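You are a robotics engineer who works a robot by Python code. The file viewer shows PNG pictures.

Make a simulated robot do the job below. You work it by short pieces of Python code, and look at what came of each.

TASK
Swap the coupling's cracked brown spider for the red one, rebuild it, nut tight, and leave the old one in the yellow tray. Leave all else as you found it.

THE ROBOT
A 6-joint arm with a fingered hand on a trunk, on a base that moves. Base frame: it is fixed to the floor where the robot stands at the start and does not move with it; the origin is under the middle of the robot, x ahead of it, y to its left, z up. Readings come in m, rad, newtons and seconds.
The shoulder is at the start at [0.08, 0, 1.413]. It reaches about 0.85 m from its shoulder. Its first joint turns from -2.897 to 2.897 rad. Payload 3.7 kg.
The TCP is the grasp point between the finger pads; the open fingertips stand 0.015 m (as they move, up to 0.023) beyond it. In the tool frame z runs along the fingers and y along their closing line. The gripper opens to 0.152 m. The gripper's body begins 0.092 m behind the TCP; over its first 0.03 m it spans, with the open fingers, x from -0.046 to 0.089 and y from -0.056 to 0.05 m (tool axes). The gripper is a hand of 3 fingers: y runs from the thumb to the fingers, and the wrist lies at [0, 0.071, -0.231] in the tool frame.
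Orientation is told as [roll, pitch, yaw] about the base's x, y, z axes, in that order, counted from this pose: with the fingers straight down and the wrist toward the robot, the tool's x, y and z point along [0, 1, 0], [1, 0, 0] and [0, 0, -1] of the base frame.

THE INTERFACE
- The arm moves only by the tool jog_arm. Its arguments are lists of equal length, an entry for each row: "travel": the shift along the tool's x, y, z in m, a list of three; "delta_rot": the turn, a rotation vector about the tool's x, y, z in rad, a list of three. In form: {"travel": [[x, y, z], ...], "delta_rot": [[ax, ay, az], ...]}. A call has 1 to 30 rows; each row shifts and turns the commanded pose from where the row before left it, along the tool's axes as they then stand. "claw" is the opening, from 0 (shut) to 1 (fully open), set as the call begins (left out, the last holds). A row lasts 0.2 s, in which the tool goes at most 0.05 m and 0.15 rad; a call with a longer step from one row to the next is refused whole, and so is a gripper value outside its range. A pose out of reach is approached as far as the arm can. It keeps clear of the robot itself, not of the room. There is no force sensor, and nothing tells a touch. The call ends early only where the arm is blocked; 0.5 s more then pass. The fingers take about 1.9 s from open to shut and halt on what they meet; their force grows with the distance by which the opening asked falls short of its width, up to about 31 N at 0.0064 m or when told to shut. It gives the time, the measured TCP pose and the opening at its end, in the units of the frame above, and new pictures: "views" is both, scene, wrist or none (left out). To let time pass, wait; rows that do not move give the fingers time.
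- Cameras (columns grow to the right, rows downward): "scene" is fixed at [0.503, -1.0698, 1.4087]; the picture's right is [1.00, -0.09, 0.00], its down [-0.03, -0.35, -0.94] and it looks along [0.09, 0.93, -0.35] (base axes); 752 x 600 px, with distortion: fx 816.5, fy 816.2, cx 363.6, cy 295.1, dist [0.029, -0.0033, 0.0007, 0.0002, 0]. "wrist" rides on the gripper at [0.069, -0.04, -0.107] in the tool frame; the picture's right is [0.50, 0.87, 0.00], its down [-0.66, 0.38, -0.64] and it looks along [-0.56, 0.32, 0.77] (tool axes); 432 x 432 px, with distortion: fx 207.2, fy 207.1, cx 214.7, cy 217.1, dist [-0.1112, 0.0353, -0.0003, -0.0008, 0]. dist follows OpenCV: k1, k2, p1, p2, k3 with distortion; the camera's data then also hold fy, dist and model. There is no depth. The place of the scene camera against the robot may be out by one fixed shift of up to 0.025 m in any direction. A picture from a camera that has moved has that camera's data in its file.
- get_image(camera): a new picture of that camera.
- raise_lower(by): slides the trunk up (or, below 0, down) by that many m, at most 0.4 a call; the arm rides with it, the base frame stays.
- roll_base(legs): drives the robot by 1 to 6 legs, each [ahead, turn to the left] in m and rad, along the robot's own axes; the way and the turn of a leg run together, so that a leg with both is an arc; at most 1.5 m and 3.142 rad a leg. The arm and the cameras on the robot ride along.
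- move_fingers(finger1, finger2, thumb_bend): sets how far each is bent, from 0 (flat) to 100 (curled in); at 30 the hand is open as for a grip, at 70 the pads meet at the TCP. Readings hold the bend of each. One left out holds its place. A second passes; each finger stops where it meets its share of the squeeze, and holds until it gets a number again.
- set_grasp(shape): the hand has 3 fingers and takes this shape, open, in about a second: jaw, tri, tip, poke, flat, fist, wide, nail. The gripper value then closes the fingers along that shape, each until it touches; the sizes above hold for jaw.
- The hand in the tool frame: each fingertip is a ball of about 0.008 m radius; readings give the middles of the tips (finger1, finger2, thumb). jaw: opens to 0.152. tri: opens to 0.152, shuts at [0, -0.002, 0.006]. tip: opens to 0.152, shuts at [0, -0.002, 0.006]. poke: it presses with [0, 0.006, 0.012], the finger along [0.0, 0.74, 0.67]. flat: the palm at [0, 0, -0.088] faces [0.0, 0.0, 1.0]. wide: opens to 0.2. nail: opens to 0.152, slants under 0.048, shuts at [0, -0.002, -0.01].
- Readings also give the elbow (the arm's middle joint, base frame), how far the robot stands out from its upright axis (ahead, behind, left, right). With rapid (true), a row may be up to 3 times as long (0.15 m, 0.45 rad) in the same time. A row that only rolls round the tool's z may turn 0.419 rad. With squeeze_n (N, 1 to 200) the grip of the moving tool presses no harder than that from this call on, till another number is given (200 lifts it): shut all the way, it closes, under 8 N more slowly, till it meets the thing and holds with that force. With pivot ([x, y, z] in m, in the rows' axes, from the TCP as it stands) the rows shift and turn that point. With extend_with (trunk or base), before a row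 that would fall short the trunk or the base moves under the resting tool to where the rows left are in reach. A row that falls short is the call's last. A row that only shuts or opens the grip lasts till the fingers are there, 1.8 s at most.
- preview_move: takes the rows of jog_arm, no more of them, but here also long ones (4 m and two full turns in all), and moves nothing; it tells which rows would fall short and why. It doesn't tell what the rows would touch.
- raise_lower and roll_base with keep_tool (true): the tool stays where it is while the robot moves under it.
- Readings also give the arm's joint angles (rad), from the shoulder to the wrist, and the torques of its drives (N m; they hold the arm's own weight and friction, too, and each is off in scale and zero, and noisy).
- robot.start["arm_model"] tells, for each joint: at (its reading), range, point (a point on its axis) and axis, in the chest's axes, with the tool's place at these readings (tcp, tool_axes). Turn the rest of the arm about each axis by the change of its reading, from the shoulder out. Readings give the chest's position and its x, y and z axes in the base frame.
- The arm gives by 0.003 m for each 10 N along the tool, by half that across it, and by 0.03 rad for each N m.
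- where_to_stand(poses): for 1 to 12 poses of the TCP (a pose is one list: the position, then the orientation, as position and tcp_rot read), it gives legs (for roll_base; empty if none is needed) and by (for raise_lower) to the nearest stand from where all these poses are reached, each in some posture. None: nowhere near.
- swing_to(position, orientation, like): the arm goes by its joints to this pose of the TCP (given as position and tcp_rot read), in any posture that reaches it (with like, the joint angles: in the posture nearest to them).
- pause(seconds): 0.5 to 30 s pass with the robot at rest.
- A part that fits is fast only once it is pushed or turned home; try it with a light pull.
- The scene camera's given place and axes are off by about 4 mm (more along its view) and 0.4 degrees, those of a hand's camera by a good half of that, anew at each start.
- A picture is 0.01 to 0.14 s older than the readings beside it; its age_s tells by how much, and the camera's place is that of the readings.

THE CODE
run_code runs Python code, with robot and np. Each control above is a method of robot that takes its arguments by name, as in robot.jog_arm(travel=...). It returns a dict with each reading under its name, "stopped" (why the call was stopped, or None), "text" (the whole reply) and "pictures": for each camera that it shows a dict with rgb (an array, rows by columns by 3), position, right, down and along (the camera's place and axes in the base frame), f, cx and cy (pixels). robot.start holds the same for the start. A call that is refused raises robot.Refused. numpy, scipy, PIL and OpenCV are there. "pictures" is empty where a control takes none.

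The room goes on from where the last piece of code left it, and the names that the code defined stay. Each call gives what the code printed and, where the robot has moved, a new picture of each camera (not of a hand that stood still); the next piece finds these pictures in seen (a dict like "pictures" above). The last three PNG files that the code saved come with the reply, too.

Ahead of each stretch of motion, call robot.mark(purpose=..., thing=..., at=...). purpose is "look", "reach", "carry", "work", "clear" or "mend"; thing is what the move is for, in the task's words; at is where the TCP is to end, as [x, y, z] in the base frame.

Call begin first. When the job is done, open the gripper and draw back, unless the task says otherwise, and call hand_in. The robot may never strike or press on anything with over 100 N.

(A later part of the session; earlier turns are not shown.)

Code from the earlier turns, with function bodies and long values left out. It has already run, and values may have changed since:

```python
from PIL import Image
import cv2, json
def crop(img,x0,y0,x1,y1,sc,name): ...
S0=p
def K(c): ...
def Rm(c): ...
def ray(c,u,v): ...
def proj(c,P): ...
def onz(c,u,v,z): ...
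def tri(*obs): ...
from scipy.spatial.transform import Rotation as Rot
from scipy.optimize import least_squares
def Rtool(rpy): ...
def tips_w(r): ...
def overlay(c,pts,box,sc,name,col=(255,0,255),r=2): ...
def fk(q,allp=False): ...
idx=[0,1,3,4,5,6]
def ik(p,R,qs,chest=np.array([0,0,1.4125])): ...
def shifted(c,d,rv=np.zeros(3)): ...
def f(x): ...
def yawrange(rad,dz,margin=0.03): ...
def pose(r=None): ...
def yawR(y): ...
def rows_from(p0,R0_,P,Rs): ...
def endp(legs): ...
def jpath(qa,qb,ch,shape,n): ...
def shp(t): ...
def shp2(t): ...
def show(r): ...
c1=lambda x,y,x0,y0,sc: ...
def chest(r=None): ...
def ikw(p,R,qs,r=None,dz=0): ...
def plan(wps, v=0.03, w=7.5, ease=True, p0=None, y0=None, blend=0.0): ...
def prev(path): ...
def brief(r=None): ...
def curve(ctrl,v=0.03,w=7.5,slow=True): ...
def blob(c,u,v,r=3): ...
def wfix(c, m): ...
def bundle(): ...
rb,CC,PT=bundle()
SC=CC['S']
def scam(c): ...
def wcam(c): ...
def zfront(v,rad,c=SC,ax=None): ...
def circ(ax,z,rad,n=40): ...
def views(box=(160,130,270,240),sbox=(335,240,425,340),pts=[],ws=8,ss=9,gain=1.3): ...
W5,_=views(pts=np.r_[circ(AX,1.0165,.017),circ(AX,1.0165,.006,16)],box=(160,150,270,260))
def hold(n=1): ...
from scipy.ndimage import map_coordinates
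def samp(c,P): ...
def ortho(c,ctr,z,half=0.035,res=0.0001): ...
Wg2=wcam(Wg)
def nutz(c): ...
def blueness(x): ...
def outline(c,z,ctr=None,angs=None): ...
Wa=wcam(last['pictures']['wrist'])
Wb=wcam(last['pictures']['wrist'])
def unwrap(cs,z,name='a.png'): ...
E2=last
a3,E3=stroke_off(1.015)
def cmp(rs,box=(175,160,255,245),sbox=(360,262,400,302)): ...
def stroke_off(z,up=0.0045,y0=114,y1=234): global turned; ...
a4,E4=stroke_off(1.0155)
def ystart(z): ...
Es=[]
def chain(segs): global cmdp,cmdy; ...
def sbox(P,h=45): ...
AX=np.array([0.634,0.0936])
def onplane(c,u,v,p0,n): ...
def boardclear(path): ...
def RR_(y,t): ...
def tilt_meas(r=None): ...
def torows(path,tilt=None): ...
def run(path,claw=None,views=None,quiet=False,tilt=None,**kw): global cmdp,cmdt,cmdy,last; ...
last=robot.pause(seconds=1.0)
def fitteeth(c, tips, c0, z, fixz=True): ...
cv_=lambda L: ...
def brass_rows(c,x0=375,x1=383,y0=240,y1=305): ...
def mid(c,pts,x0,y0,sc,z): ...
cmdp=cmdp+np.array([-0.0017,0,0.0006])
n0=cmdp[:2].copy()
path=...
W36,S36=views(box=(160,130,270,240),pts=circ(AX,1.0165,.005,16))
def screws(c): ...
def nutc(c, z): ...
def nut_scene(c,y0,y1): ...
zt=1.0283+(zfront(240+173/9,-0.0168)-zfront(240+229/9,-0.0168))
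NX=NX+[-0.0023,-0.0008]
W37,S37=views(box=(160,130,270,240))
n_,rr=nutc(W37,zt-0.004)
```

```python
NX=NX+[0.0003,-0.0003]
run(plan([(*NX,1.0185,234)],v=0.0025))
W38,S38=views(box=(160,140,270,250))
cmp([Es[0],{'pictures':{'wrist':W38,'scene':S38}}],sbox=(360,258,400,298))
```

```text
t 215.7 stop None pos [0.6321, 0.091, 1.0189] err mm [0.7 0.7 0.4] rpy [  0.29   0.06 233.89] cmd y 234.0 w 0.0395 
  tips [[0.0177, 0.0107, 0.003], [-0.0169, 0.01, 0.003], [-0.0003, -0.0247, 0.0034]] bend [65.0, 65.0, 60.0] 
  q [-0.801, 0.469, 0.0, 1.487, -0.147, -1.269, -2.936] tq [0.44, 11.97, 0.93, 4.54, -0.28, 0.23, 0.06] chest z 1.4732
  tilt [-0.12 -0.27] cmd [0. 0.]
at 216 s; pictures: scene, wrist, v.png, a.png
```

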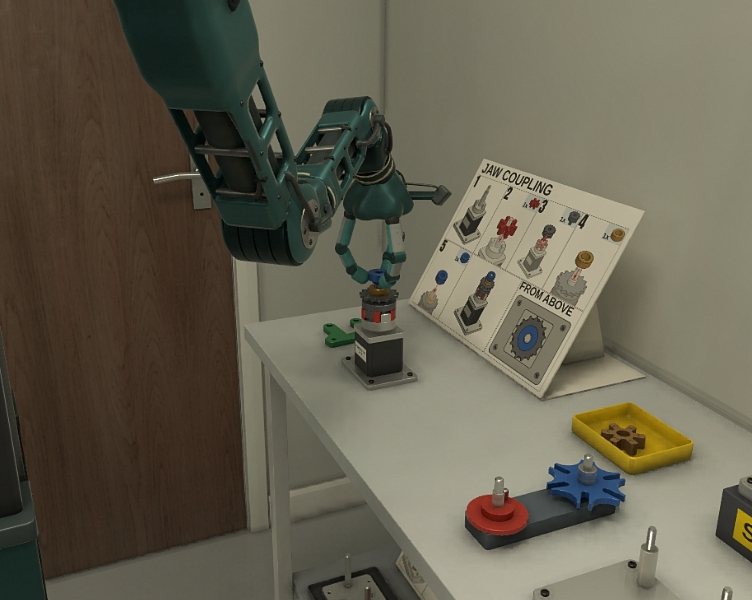

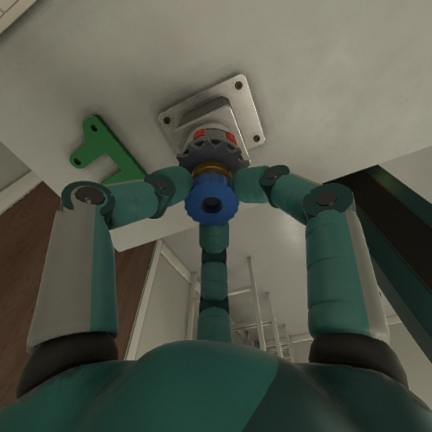

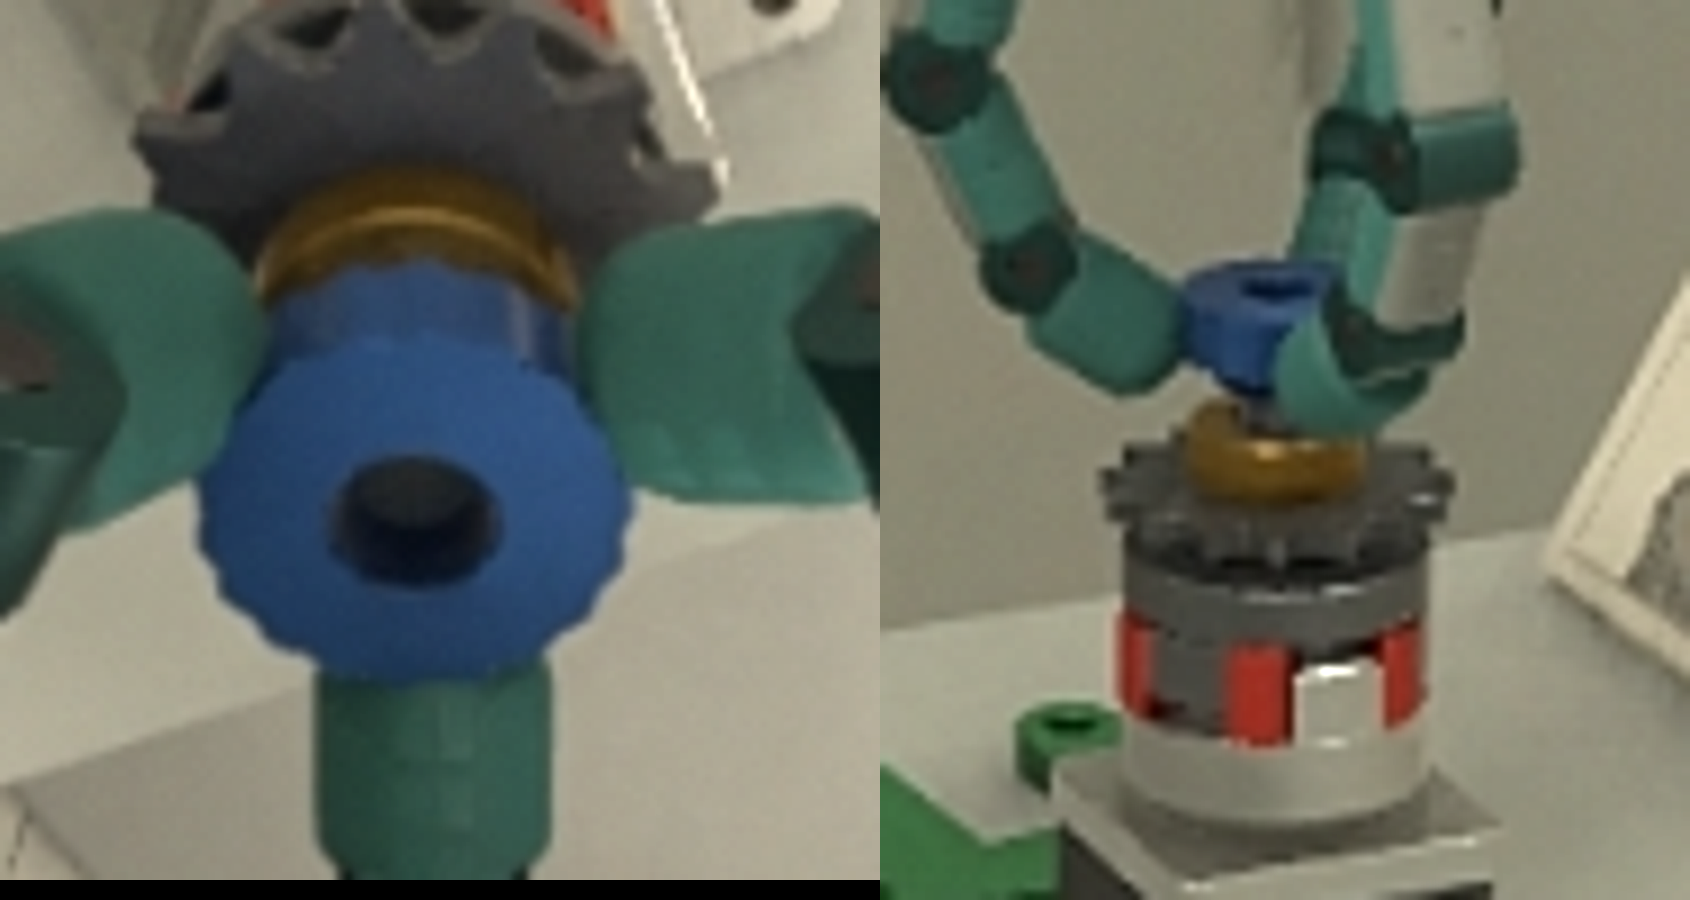

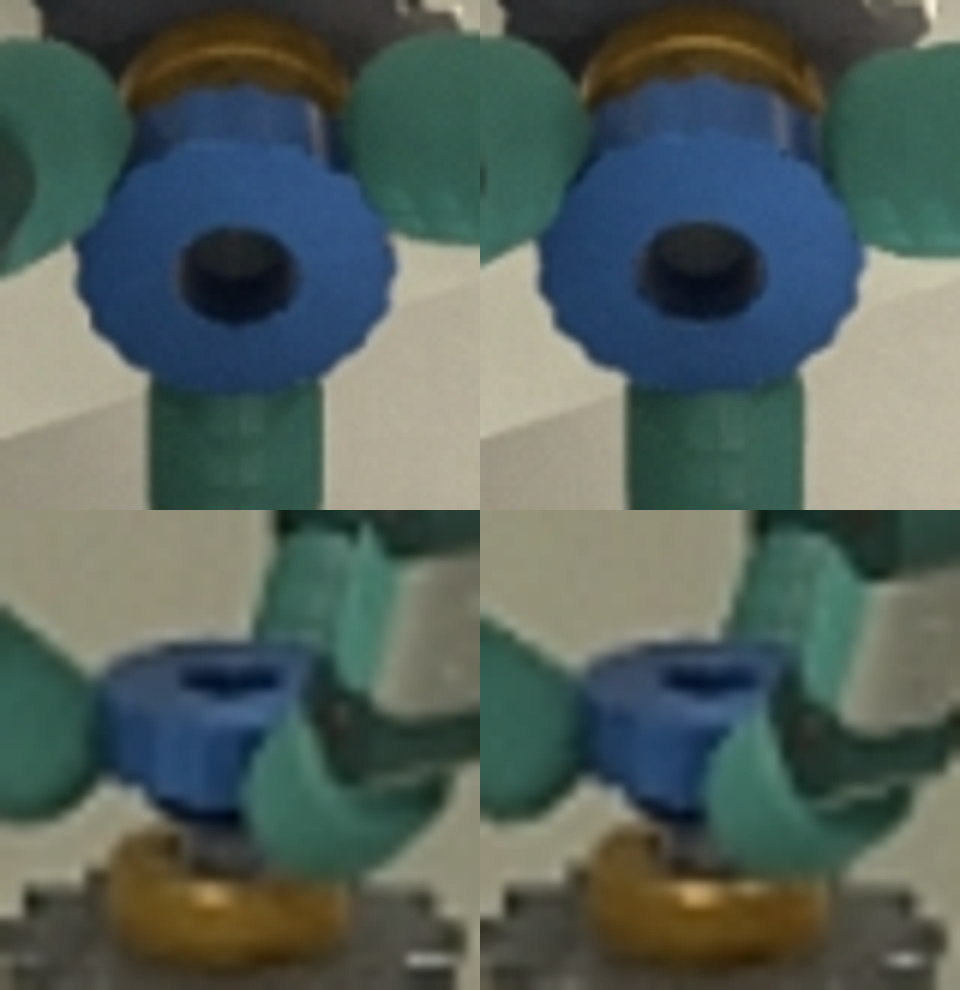

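```python
AXc=NX+0.0017*np.array([np.cos(np.radians(54)),np.sin(np.radians(54))]);print(AXc)
ys=np.linspace(234,114,15)[1:]
path=np.array([[*(AXc-0.0017*np.array([np.cos(np.radians(y+180)),np.sin(np.radians(y+180))])),1.0185-0.001*(234-y)/120,y] for y in ys])
robot.mark(purpose='work',thing='blue nut',at=[*AX,1.016])
run(path,views='both');T1=last;on=120
def nut_height(c):
    # row of the knurl's far top edge / the collar gap, in the scene picture
    im=c['rgb'].astype(float);b=blueness(im)[260:295,374:380].mean(1);i=np.argmax(b>0.03);return 260+i-(b[i]-0.03)/(b[i]-b[i-1])
print(nut_height(S0),nut_height(S38),nut_height(last['pictures']['scene']))
cmp([{'pictures':{'wrist':W38,'scene':S38}},T1],sbox=(360,258,400,298))
```

```text
[0.6324 0.0917]
t 219.0 stop None pos [0.6333, 0.0944, 1.019] err mm [1.6 1.2 1.5] rpy [ -0.29  -0.11 114.02] cmd y 114.0 w 0.0395 
  tips [[0.018, 0.0096, 0.0028], [-0.0169, 0.01, 0.003], [-0.0003, -0.0247, 0.0034]] bend [65.0, 65.0, 60.0] 
  q [-0.867, 0.997, 0.0, 0.454, -0.503, -1.941, -0.834] tq [0.27, 14.92, 0.85, 2.35, -0.07, -1.15, -0.08] chest z 1.4728
  tilt [ 0.22 -0.22] cmd [0. 0.]
272.3068169213815 268.50717461372454 268.66539562009547
at 219 s; pictures: scene, wrist, a.png
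```

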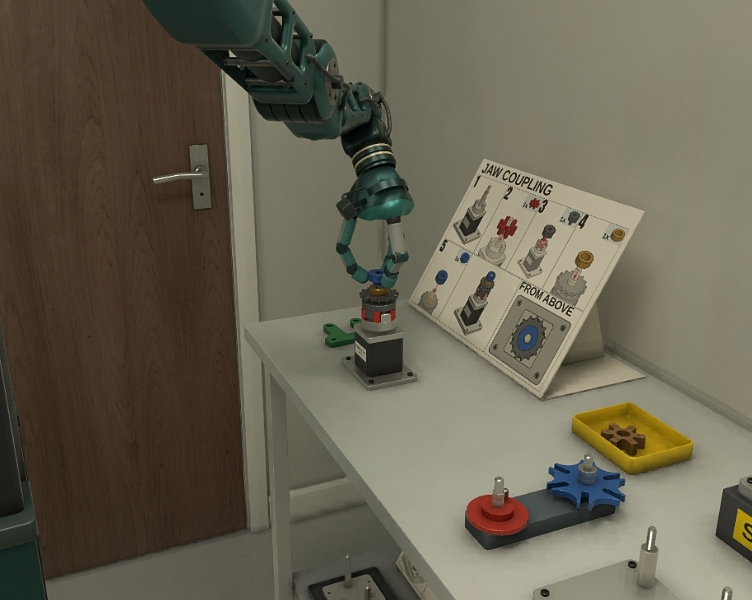

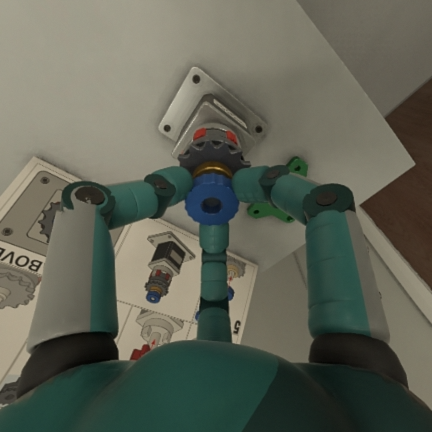

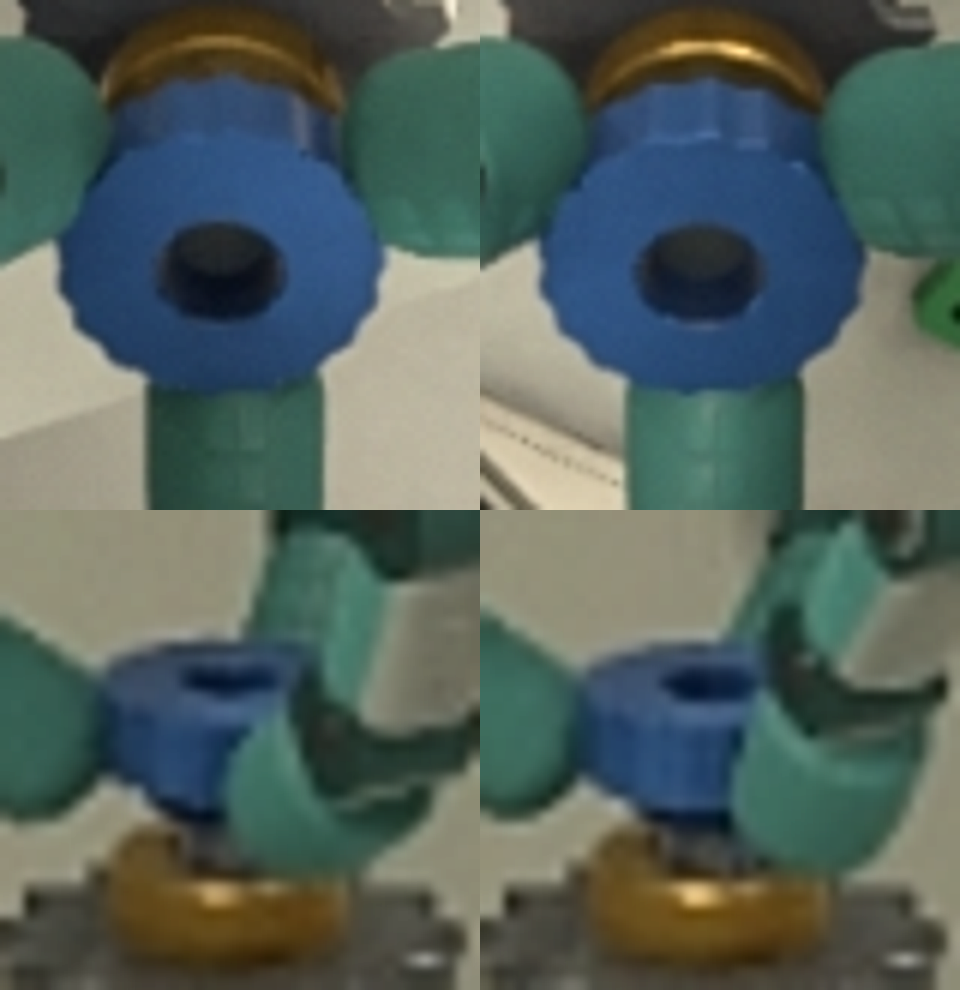

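```python
AXs=AXc+[0.0001,0.0002]
def stroke_on(y0=234,y1=114,w=10,ztop=None):
    global on
    zt_=max(1.0165,1.0225-on/360*0.0015) if ztop is None else ztop
    z=zt_-0.002
    run(np.r_[hold(1),plan([(*AXs,z,y0)],w=15)],claw=0.29,views='both',quiet=True);a=last
    run(hold(),claw=0,quiet=True,views='wrist');g=last
    run(plan([(*AXs,z-0.0012,y1)],w=w),views='both',quiet=True);on+=y0-y1
    print('on',on,'stop',last['stopped'],'grip',g['gripper_width'],g['position'],'end',last['position'],'yaw',round(np.degrees(last['tcp_rot'][2]),1),'tq',last['joint torques'],'row',round(nut_height(a['pictures']['scene']),2),round(nut_height(last['pictures']['scene']),2))
    return a,g,last
robot.mark(purpose='work',thing='blue nut',at=[*AX,1.016])
Ts=[]
for k in range(3):
    Ts.append(stroke_on())
    if last['stopped']: break
cmp([t[2] for t in Ts],sbox=(360,258,400,298))
```

```text
on 240 stop None grip 0.0384 [0.6332, 0.0938, 1.0182] end [0.6326, 0.0937, 1.0178] yaw 114.0 tq [0.38, 17.58, 0.72, 4.29, -0.44, -0.65, 0.03] row 268.7 269.18
on 360 stop None grip 0.0387 [0.6329, 0.0936, 1.0183] end [0.6335, 0.0945, 1.0187] yaw 113.7 tq [0.78, 16.87, 0.74, 3.87, -0.5, -1.31, -0.07] row 269.27 269.29
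on 480 stop None grip 0.0357 [0.6341, 0.0934, 1.019] end [0.6353, 0.0922, 1.0174] yaw 113.6 tq [-1.19, 18.29, 1.02, 4.41, 0.48, -0.32, -0.06] row 269.44 269.82
at 238 s; pictures: scene, wrist, a.png
```

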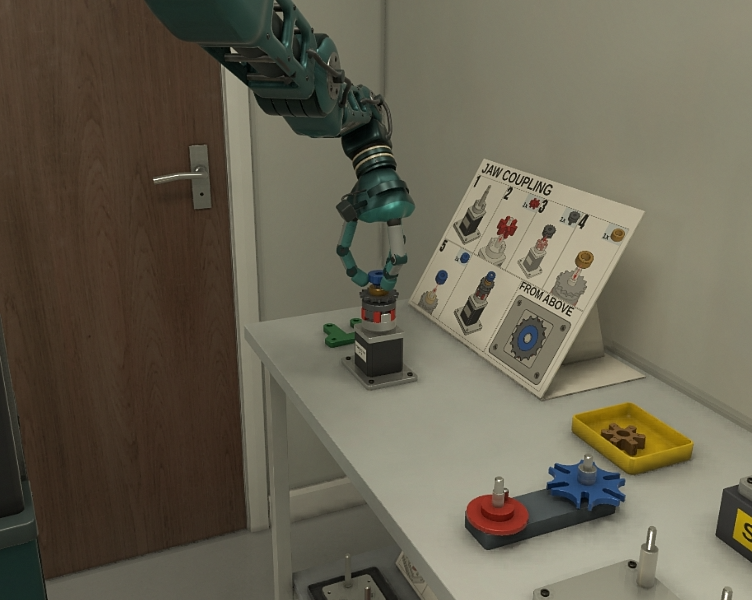

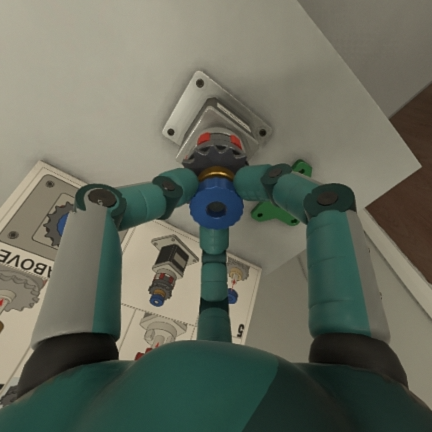

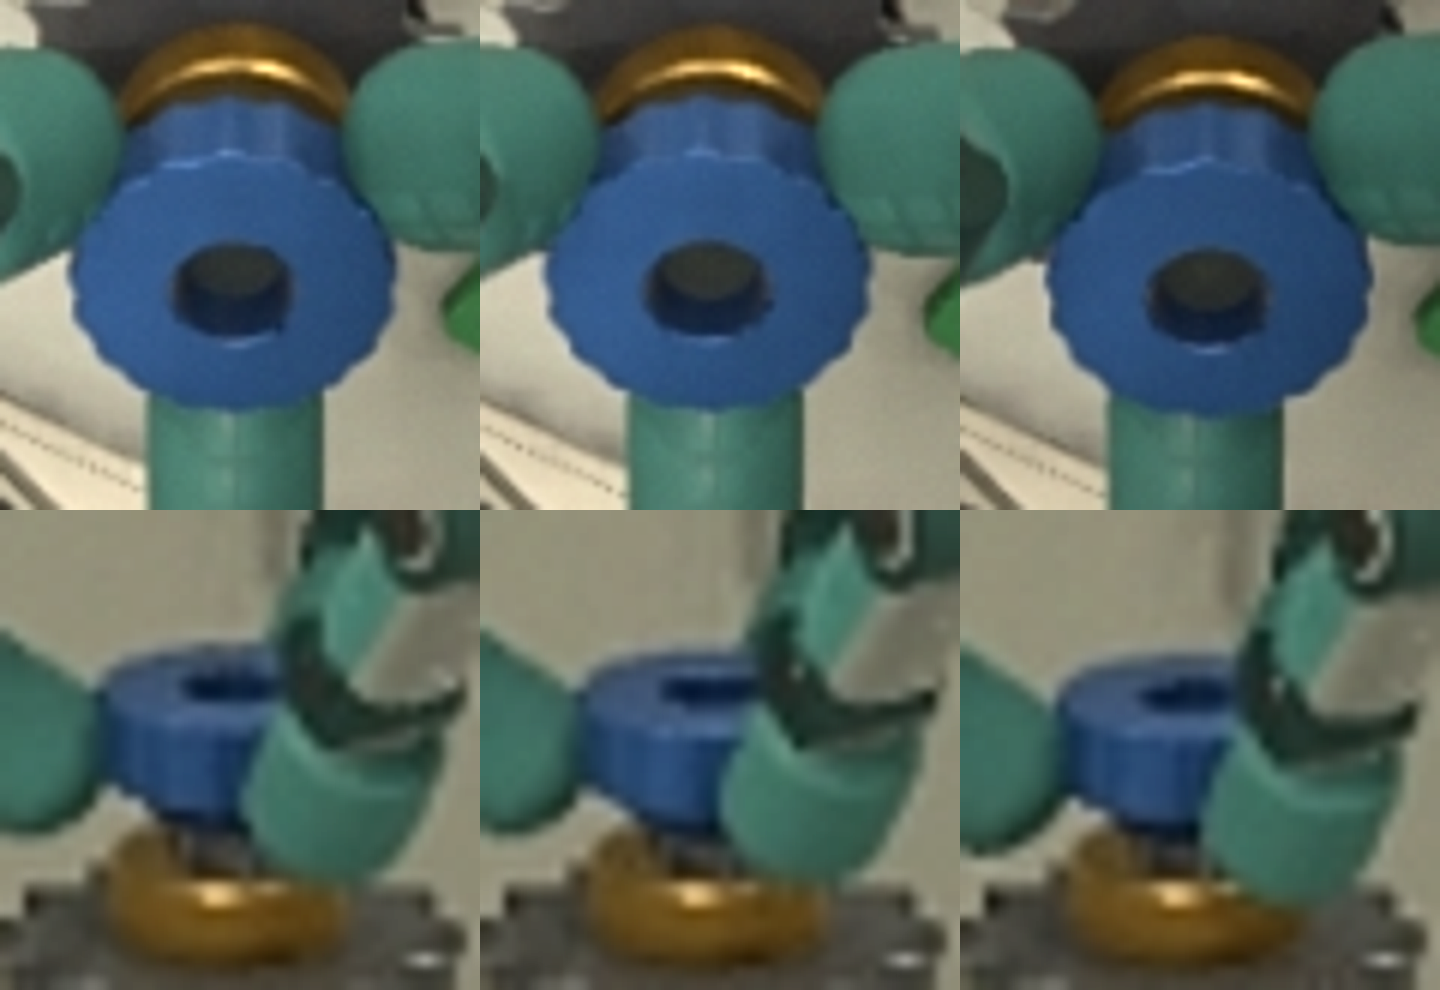

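```python
def stroke_on(y0=234,y1=114,w=10,ztop=None,press=0.001):
    global on
    zt_=max(1.0165,1.0225-on/360*0.0015) if ztop is None else ztop
    z=zt_-0.0008
    run(np.r_[hold(1),plan([(*AXs,z,y0)],w=15)],claw=0.29,views='both',quiet=True);a=last
    run(hold(),claw=0,quiet=True,views='wrist');g=last
    run(plan([(*AXs,z-press,y1)],w=w),views='both',quiet=True);on+=y0-y1
    print('on',on,'stop',last['stopped'],'grip',g['gripper_width'],g['position'],'end',last['position'],'yaw',round(np.degrees(last['tcp_rot'][2]),1),'tq',last['joint torques'],'row',round(nut_height(a['pictures']['scene']),2),round(nut_height(last['pictures']['scene']),2))
    return a,g,last
robot.mark(purpose='work',thing='blue nut',at=[*AX,1.016])
Ts=[]
for k in range(4):
    Ts.append(stroke_on())
    if last['stopped'] or np.degrees(last['tcp_rot'][2])>115: break
cmp([t[2] for t in Ts[-3:]],sbox=(360,258,400,298))
```

```text
on 600 stop None grip 0.0316 [0.6331, 0.0939, 1.017] end [0.6333, 0.0929, 1.0173] yaw 113.9 tq [-0.42, 18.03, 0.69, 3.78, -0.35, -0.49, 0.13] row 269.88 270.16
on 720 stop None grip 0.0305 [0.6335, 0.0928, 1.017] end [0.6328, 0.0938, 1.0171] yaw 113.7 tq [0.54, 17.27, 0.7, 2.96, -0.29, -1.1, -0.11] row 270.17 270.38
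on 840 stop None grip 0.0308 [0.6325, 0.0918, 1.0189] end [0.6321, 0.0949, 1.0183] yaw 113.6 tq [1.0, 15.87, 0.64, 2.48, -0.6, -1.66, -0.14] row 270.46 270.72
on 960 stop None grip 0.0295 [0.6332, 0.0931, 1.0179] end [0.6327, 0.0928, 1.016] yaw 113.7 tq [-0.01, 16.37, 0.7, 3.19, 0.03, -1.26, -0.14] row 270.81 271.1
at 268 s; pictures: scene, wrist, a.png
```

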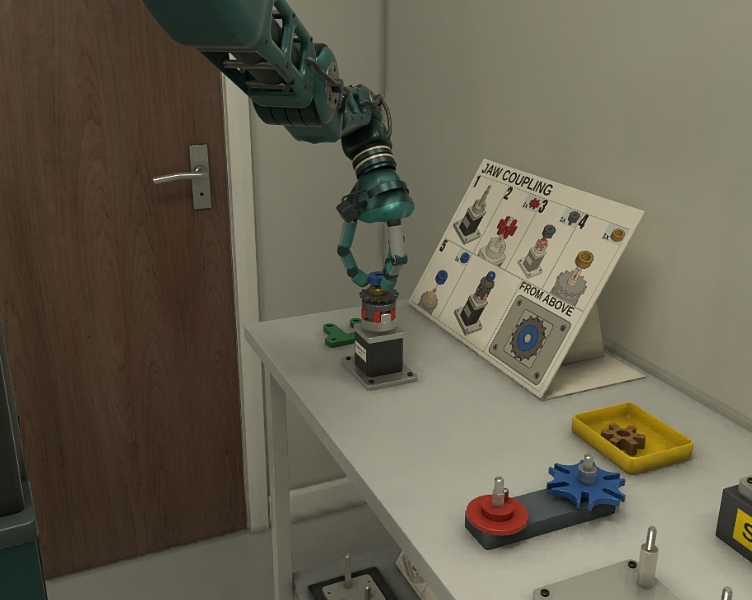

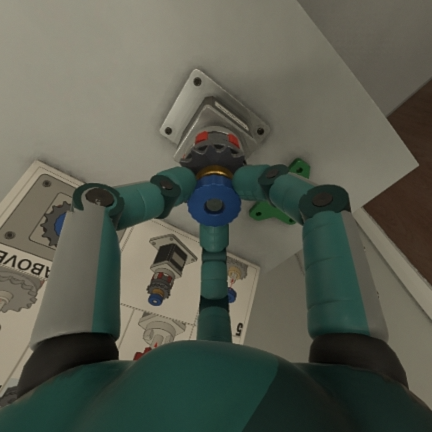

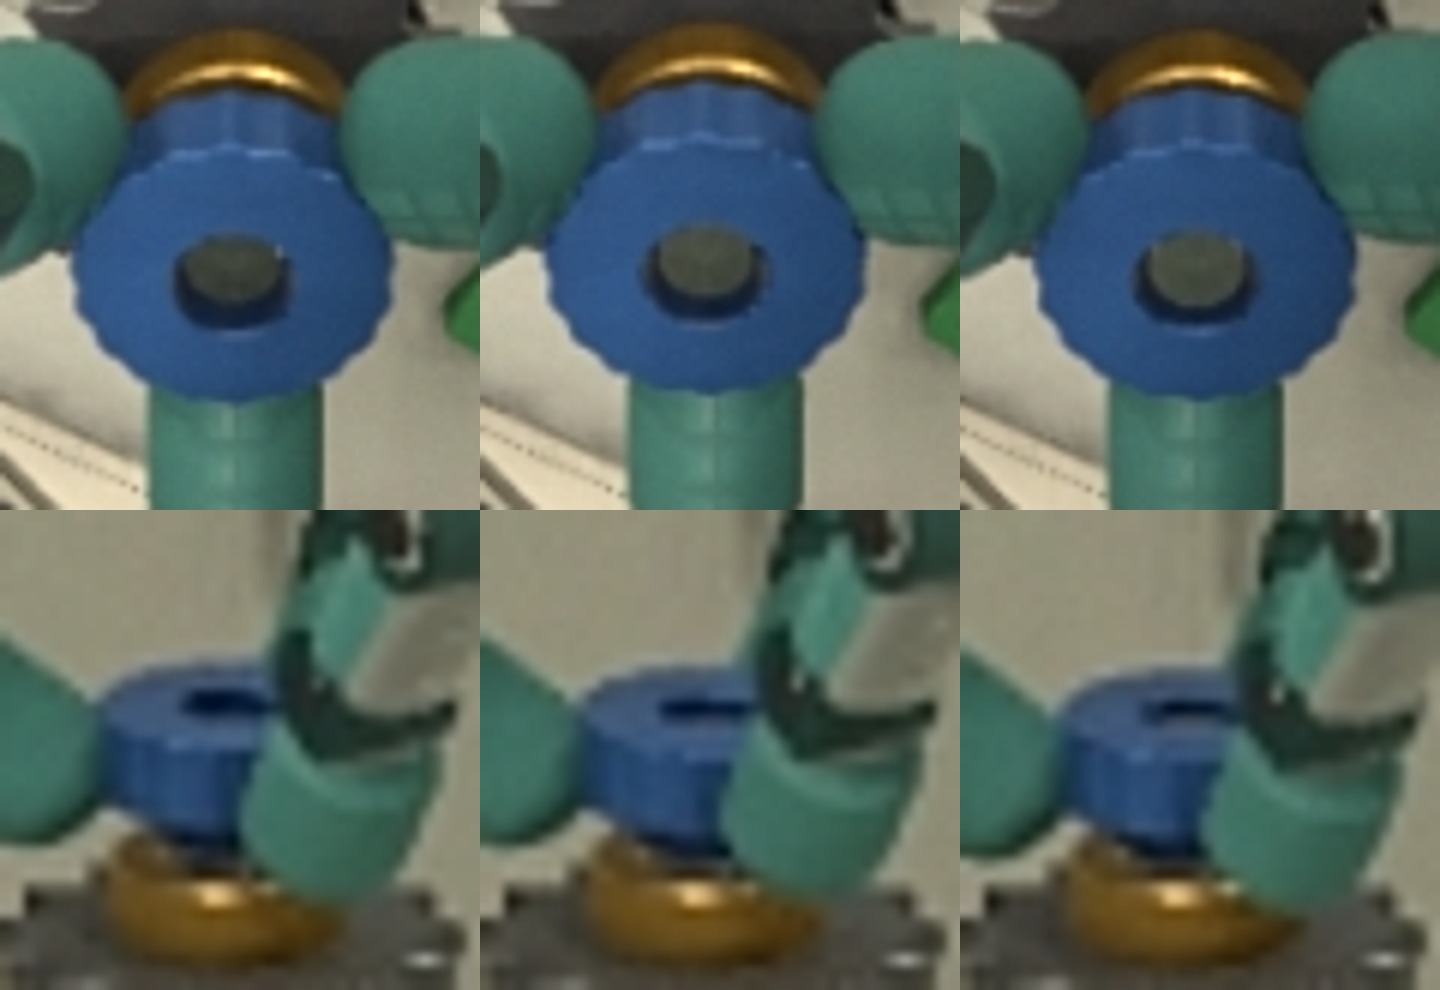

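```python
robot.mark(purpose='work',thing='blue nut',at=[*AX,1.015])
Ts=[]
for k in range(3):
    Ts.append(stroke_on())
    if last['stopped'] or np.degrees(last['tcp_rot'][2])>114.8: break
cmp([t[2] for t in Ts[-3:]],sbox=(360,258,400,298))
```

```text
on 1080 stop None grip 0.0296 [0.6326, 0.0915, 1.0165] end [0.6341, 0.0942, 1.0155] yaw 113.9 tq [1.61, 17.05, 0.8, 3.04, -0.81, -1.55, 0.0] row 271.06 271.43
on 1200 stop None grip 0.0309 [0.6333, 0.093, 1.0155] end [0.6332, 0.0937, 1.0158] yaw 113.7 tq [1.57, 17.79, 0.58, 3.15, -0.94, -1.77, -0.03] row 271.48 271.8
on 1320 stop None grip 0.0308 [0.6328, 0.0912, 1.0174] end [0.6341, 0.0935, 1.0159] yaw 113.9 tq [1.63, 17.13, 0.88, 3.0, -0.94, -1.27, 0.07] row 271.87 272.29
at 290 s; pictures: scene, wrist, a.png
```

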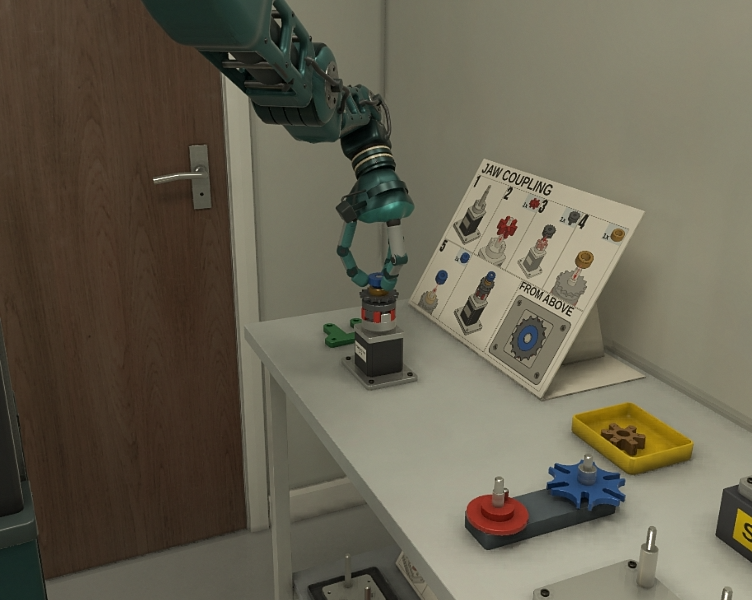

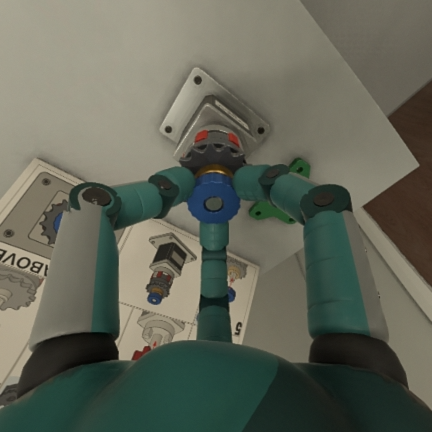

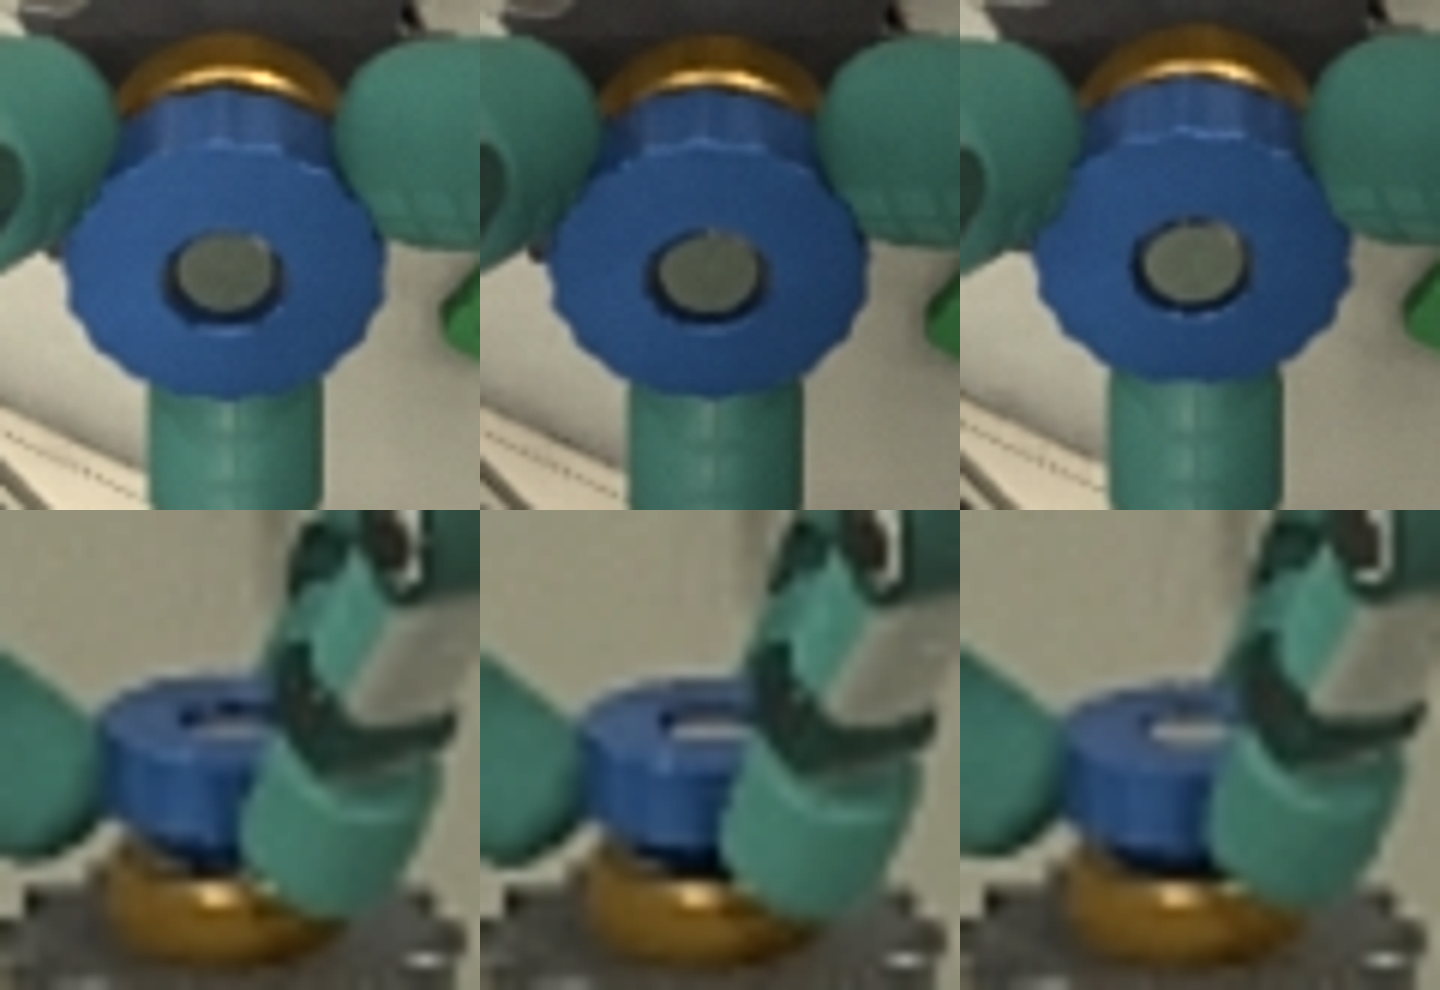

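```python
def knurl(c,z=1.0165):
    ctr,_=nutc(c,z);a=np.radians(np.arange(0,360,1.0));rr=np.arange(0.0145,0.0195,0.00005)
    P=np.stack([ctr[0]+np.cos(a)[:,None]*rr,ctr[1]+np.sin(a)[:,None]*rr,np.full((360,len(rr)),z)],-1)
    x=samp(c,P);g=x[...,0]
    inn=g[:,:10].mean(1);out=g[:,-12:].mean(1)
    caz=np.arctan2(*(c['position'][:2]-ctr)[::-1]);rel=np.abs((a-caz+np.pi)%(2*np.pi)-np.pi)
    ok=(out-inn>45)&(rel>np.radians(90))&(np.abs(x[:,-6,0]-x[:,-6,1])<18)
    r_=rr[0]+0.00005*np.clip((out[:,None]-g)/(out-inn+1e-6)[:,None],0,1).sum(1)
    A=np.c_[np.cos(18*a),np.sin(18*a),np.ones(360),np.cos(a),np.sin(a),np.cos(2*a)][ok]
    s_=np.linalg.lstsq(A,r_[ok],rcond=None)[0]
    return round(np.degrees(np.arctan2(s_[1],s_[0]))/18%20,1),round(np.hypot(*s_[:2])*1000,2),int(ok.sum())
print('orig',knurl(W5),knurl(Wg2),'| a/b',knurl(Wa),knurl(Wb))
def wrench(r,r0):
    q=np.array(r['joint angles']);pp,RR,Pj=fk(q,True);J=[]
    for i in idx:
        dq=np.zeros(7);dq[i]=1e-5;p2,R2=fk(q+dq);J.append(np.r_[(p2-pp)/1e-5,Rot.from_matrix(R2@RR.T).as_rotvec()/1e-5])
    return np.array(J)
robot.mark(purpose='work',thing='blue nut',at=[*AX,1.015])
z=1.0153
run(np.r_[hold(1),plan([(*AXs,z,234)],w=15)],claw=0.29,views='both');print(knurl(wcam(last['pictures']['wrist'])))
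run(hold(),claw=0,views='wrist');print(knurl(wcam(last['pictures']['wrist'])))
ph=knurl(wcam(last['pictures']['wrist']))[0];y=234;Q=[last]
while y>120:
    y-=30
    run(plan([(*AXs,z-0.0006,y)],w=7.5),views='both',quiet=True);Q.append(last)
    k=knurl(wcam(last['pictures']['wrist']));slip=((k[0]-(ph-30))+10)%20-10;ph=k[0]
    print(y,last['stopped'],round(np.degrees(last['tcp_rot'][2])%360,1),last['joint torques'],k,'slip',round(slip,1),round(nut_height(last['pictures']['scene']),2))
    if last['stopped'] or abs(slip)>3: break
Image.fromarray(np.clip(np.hstack([overlay(r['pictures']['wrist'],[],(180,165,250,235),5,None) for r in Q])*1.4,0,255).astype(np.uint8)).save('a.png')
```

```text
orig (np.float64(8.0), np.float64(0.29), 139) (np.float64(8.2), np.float64(0.37), 119) | a/b (np.float64(8.3), np.float64(0.33), 119) (np.float64(18.4), np.float64(0.26), 65)
t 293.5 stop None pos [0.6338, 0.0926, 1.0146] err mm [ 1.3  0.7 -0.7] rpy [  0.11   0.34 233.95] cmd y 234.0 w 0.0456 
  tips [[0.0262, 0.0149, 0.0058], [-0.0272, 0.0154, 0.0057], [0.0004, -0.0301, 0.0069]] bend [59.0, 58.0, 58.0] 
  q [-0.796, 0.466, 0.0, 1.475, -0.143, -1.251, -2.937] tq [0.31, 13.65, 0.97, 5.72, -0.23, 0.35, 0.03] chest z 1.4731
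  tilt [ 0.21 -0.29] cmd [0. 0.]
(np.float64(17.2), np.float64(0.28), 134)
t 295.6 stop None pos [0.6342, 0.0927, 1.014] err mm [ 1.7  0.8 -1.3] rpy [  0.23   0.23 233.89] cmd y 234.0 w 0.0307 
  tips [[0.0168, 0.01, 0.0057], [-0.0189, 0.0109, 0.0064], [0.0, -0.0233, 0.0051]] bend [64.0, 63.0, 61.0] 
  q [-0.798, 0.466, 0.0, 1.473, -0.147, -1.251, -2.936] tq [-1.2, 15.38, 0.79, 5.49, 0.32, 0.83, 0.34] chest z 1.4728
  tilt [ 0.05 -0.32] cmd [0. 0.]
(np.float64(15.7), np.float64(0.24), 119)
204 None 204.2 [-0.79, 16.75, 0.93, 5.84, -0.32, 0.91, 0.33] (np.float64(6.2), np.float64(0.23), 100) slip 0.5 260.13
174 None 173.9 [0.23, 18.01, 0.65, 5.84, -0.52, 0.73, 0.41] (np.float64(15.8), np.float64(0.26), 82) slip -0.4 272.28
144 None 143.9 [1.12, 18.98, 0.82, 5.26, -1.14, 0.14, 0.33] (np.float64(7.7), np.float64(0.2), 67) slip 1.9 260.0
114 None 113.9 [1.36, 19.35, 0.78, 4.5, -1.18, -0.93, 0.25] (np.float64(16.9), np.float64(0.21), 116) slip -0.8 272.6
at 301 s; pictures: scene, wrist, a.png
```

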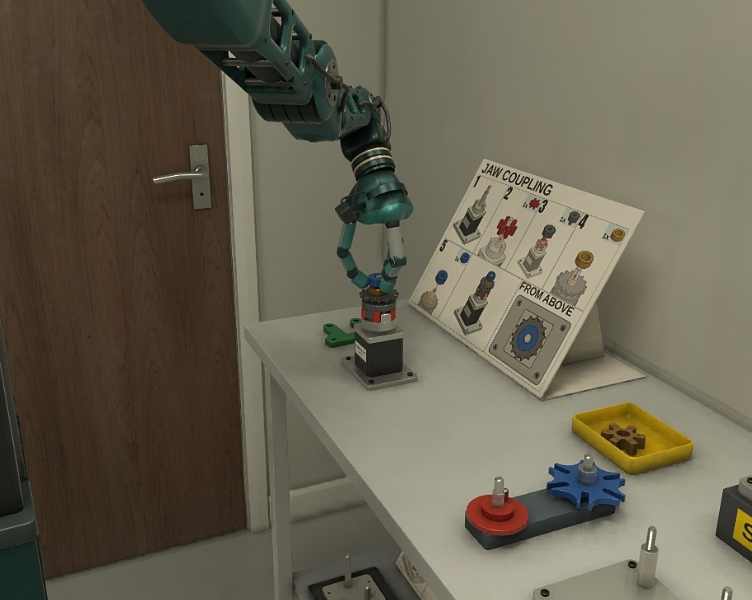

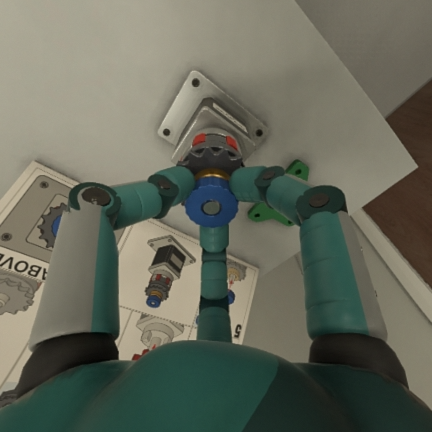

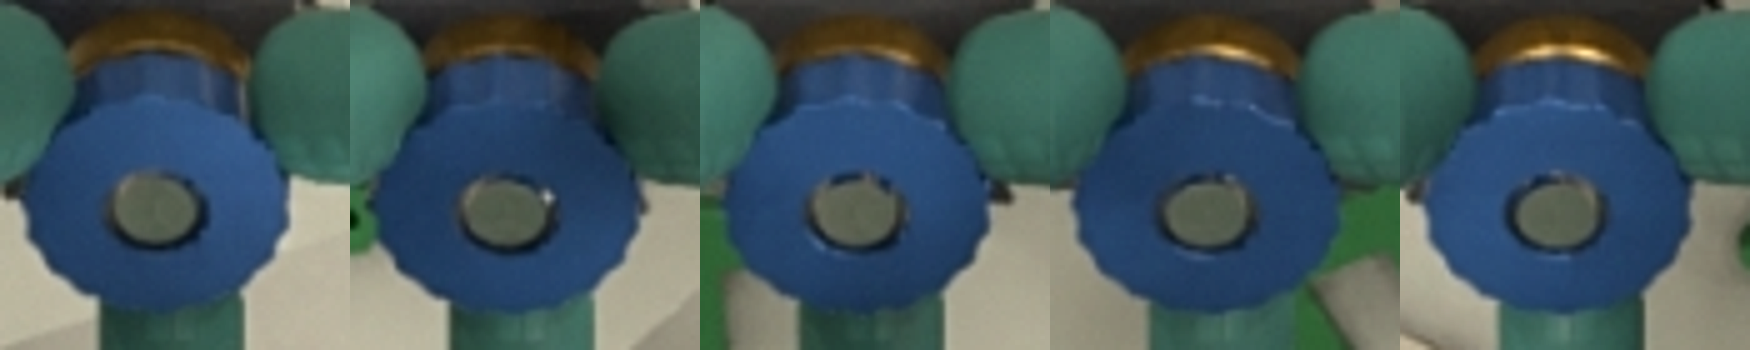

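```python
on+=120
def fine_stroke(z=1.0158,step=30,w=7.5):
    run(np.r_[hold(1),plan([(*AXs,z,234)],w=15)],claw=0.29,views='both',quiet=True);print('open',last['joint torques'],knurl(wcam(last['pictures']['wrist'])),nut_height(last['pictures']['scene']))
    run(hold(),claw=0,views='wrist');ph=knurl(wcam(last['pictures']['wrist']))[0];print(ph)
    y=234;Q=[last]
    while y>120:
        y-=step
        run(plan([(*AXs,z-0.0006,y)],w=w),views='both',quiet=True);Q.append(last)
        k=knurl(wcam(last['pictures']['wrist']));slip=((k[0]-(ph-step))+10)%20-10;ph=k[0]
        print(y,last['stopped'],round(np.degrees(last['tcp_rot'][2])%360,1),last['joint torques'],k,'slip',round(slip,1))
        if last['stopped'] or abs(slip)>3: break
    Image.fromarray(np.clip(np.hstack([overlay(r['pictures']['wrist'],[],(180,165,250,235),5,None) for r in Q])*1.4,0,255).astype(np.uint8)).save('a.png')
    return Q
robot.mark(purpose='work',thing='blue nut',at=[*AX,1.015])
Q=fine_stroke()
```

```text
open [-0.03, 14.95, 0.8, 5.15, -0.11, 0.39, 0.09] (np.float64(16.9), np.float64(0.28), 132) 272.70451884588584
t 305.5 stop None pos [0.6337, 0.0937, 1.0132] err mm [ 1.2  1.8 -2.6] rpy [  0.29   0.   233.78] cmd y 234.0 w 0.0291 
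  tips [[0.0189, 0.0108, 0.0053], [-0.0191, 0.0111, 0.0056], [-0.0002, -0.022, 0.0062]] bend [63.0, 63.0, 62.0] 
  q [-0.799, 0.469, 0.0, 1.464, -0.148, -1.251, -2.932] tq [-0.13, 15.39, 0.89, 5.69, -0.16, 0.47, 0.08] chest z 1.4719
  tilt [-0.17 -0.23] cmd [0. 0.]
18.7
204 None 203.9 [-1.16, 15.96, 0.96, 5.61, -0.29, 0.28, 0.22] (np.float64(10.4), np.float64(0.28), 103) slip 1.7
174 None 173.7 [-0.86, 17.08, 0.85, 5.31, -0.27, 0.05, 0.13] (np.float64(0.2), np.float64(0.26), 85) slip -0.2
144 None 144.0 [-0.22, 19.02, 0.74, 5.41, -0.58, -0.06, 0.23] (np.float64(9.2), np.float64(0.32), 71) slip -1.0
114 None 114.8 [0.11, 20.48, 0.78, 5.29, -0.55, -0.27, 0.65] (np.float64(5.3), np.float64(0.33), 118) slip 6.1
at 310 s; pictures: scene, wrist, a.png
```

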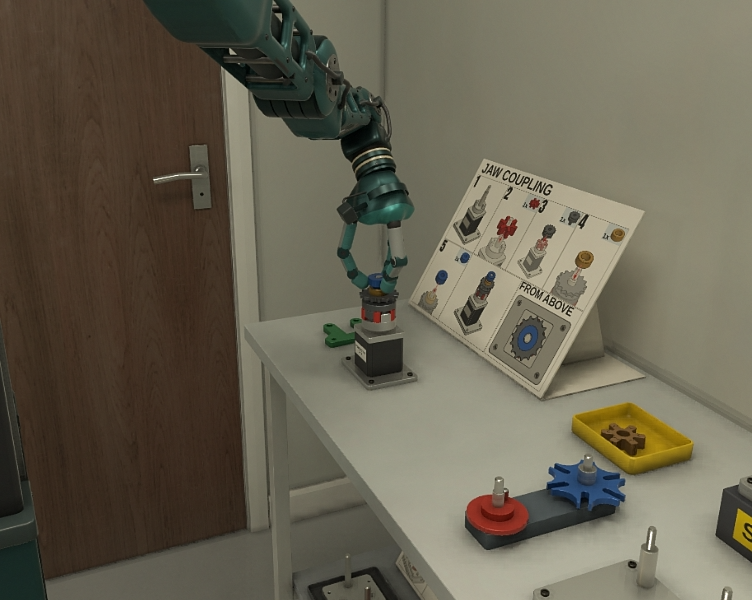

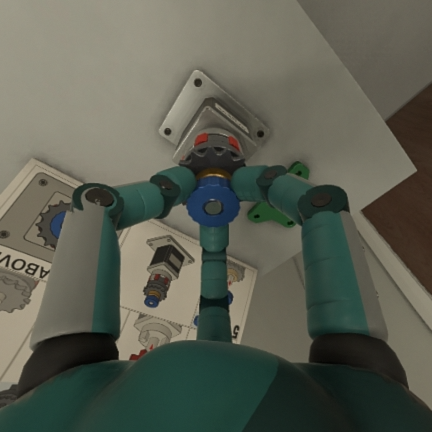

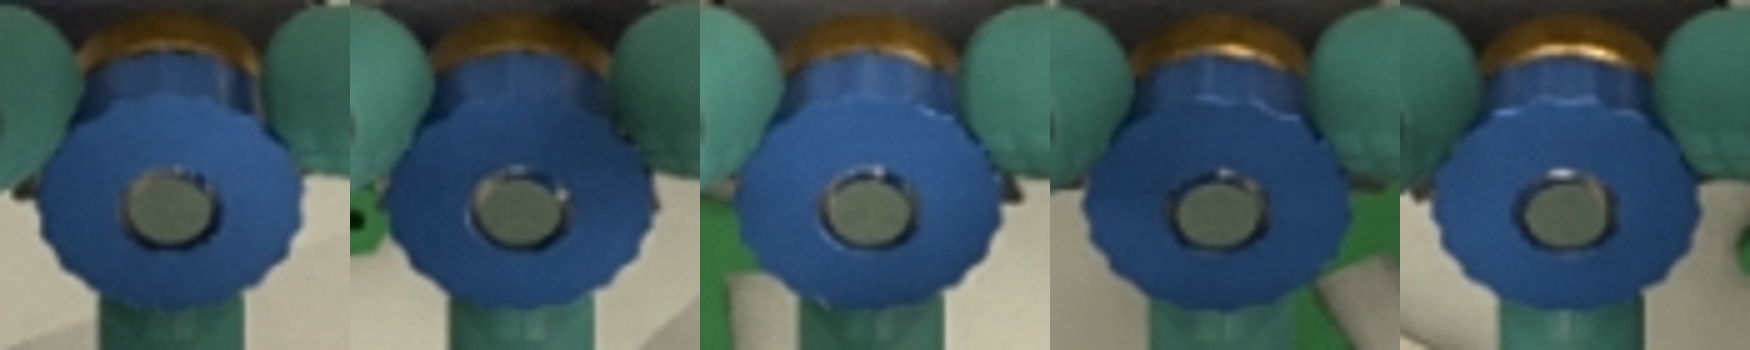

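```python
robot.mark(purpose='work',thing='blue nut',at=[*AX,1.015])
z=1.0163
run(np.r_[hold(1),plan([(*AXs,z,170)],w=15)],claw=0.29,views='both',quiet=True);print('open',last['joint torques'],knurl(wcam(last['pictures']['wrist'])),nut_height(last['pictures']['scene']))
run(hold(),claw=0,views='wrist');print(knurl(wcam(last['pictures']['wrist'])));Q=[last]
for y in (162,154,146):
    run(plan([(*AXs,z-0.0003,y)],w=4),views='both',quiet=True);Q.append(last)
    print(y,last['stopped'],round(np.degrees(last['tcp_rot'][2])%360,1),last['joint torques'],knurl(wcam(last['pictures']['wrist'])))
    if last['stopped']: break
Image.fromarray(np.clip(np.hstack([overlay(r['pictures']['wrist'],[],(180,165,250,235),6,None) for r in Q])*1.4,0,255).astype(np.uint8)).save('a.png')
```

```text
open [-0.11, 15.47, 1.02, 5.33, -0.71, -0.07, 0.14] (np.float64(5.6), np.float64(0.2), 84) 272.35558523543006
t 314.1 stop None pos [0.633, 0.0923, 1.0147] err mm [ 0.5  0.4 -1.6] rpy [  0.23   0.4  169.77] cmd y 170.0 w 0.0308 
  tips [[0.0182, 0.0107, 0.0062], [-0.0202, 0.0114, 0.0063], [-0.0003, -0.0232, 0.0061]] bend [63.0, 63.0, 61.0] 
  q [-0.909, 0.649, 0.0, 1.138, -0.702, -1.656, -1.812] tq [0.01, 15.6, 0.9, 5.21, -0.77, 0.07, 0.09] chest z 1.4729
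  tilt [-0.3  -0.35] cmd [0. 0.]
(np.float64(6.2), np.float64(0.27), 69)
162 None 162.6 [1.57, 17.66, 0.81, 6.34, -1.15, 0.14, 0.45] (np.float64(10.2), np.float64(23.99), 9)
154 None 154.9 [0.59, 19.68, 0.97, 6.5, -1.15, -0.04, 0.76] (np.float64(3.6), np.float64(0.31), 31)
146 None 147.3 [1.54, 20.43, 0.84, 6.05, -1.35, -0.1, 0.91] (np.float64(16.8), np.float64(0.23), 87)
at 316 s; pictures: scene, wrist, a.png
```

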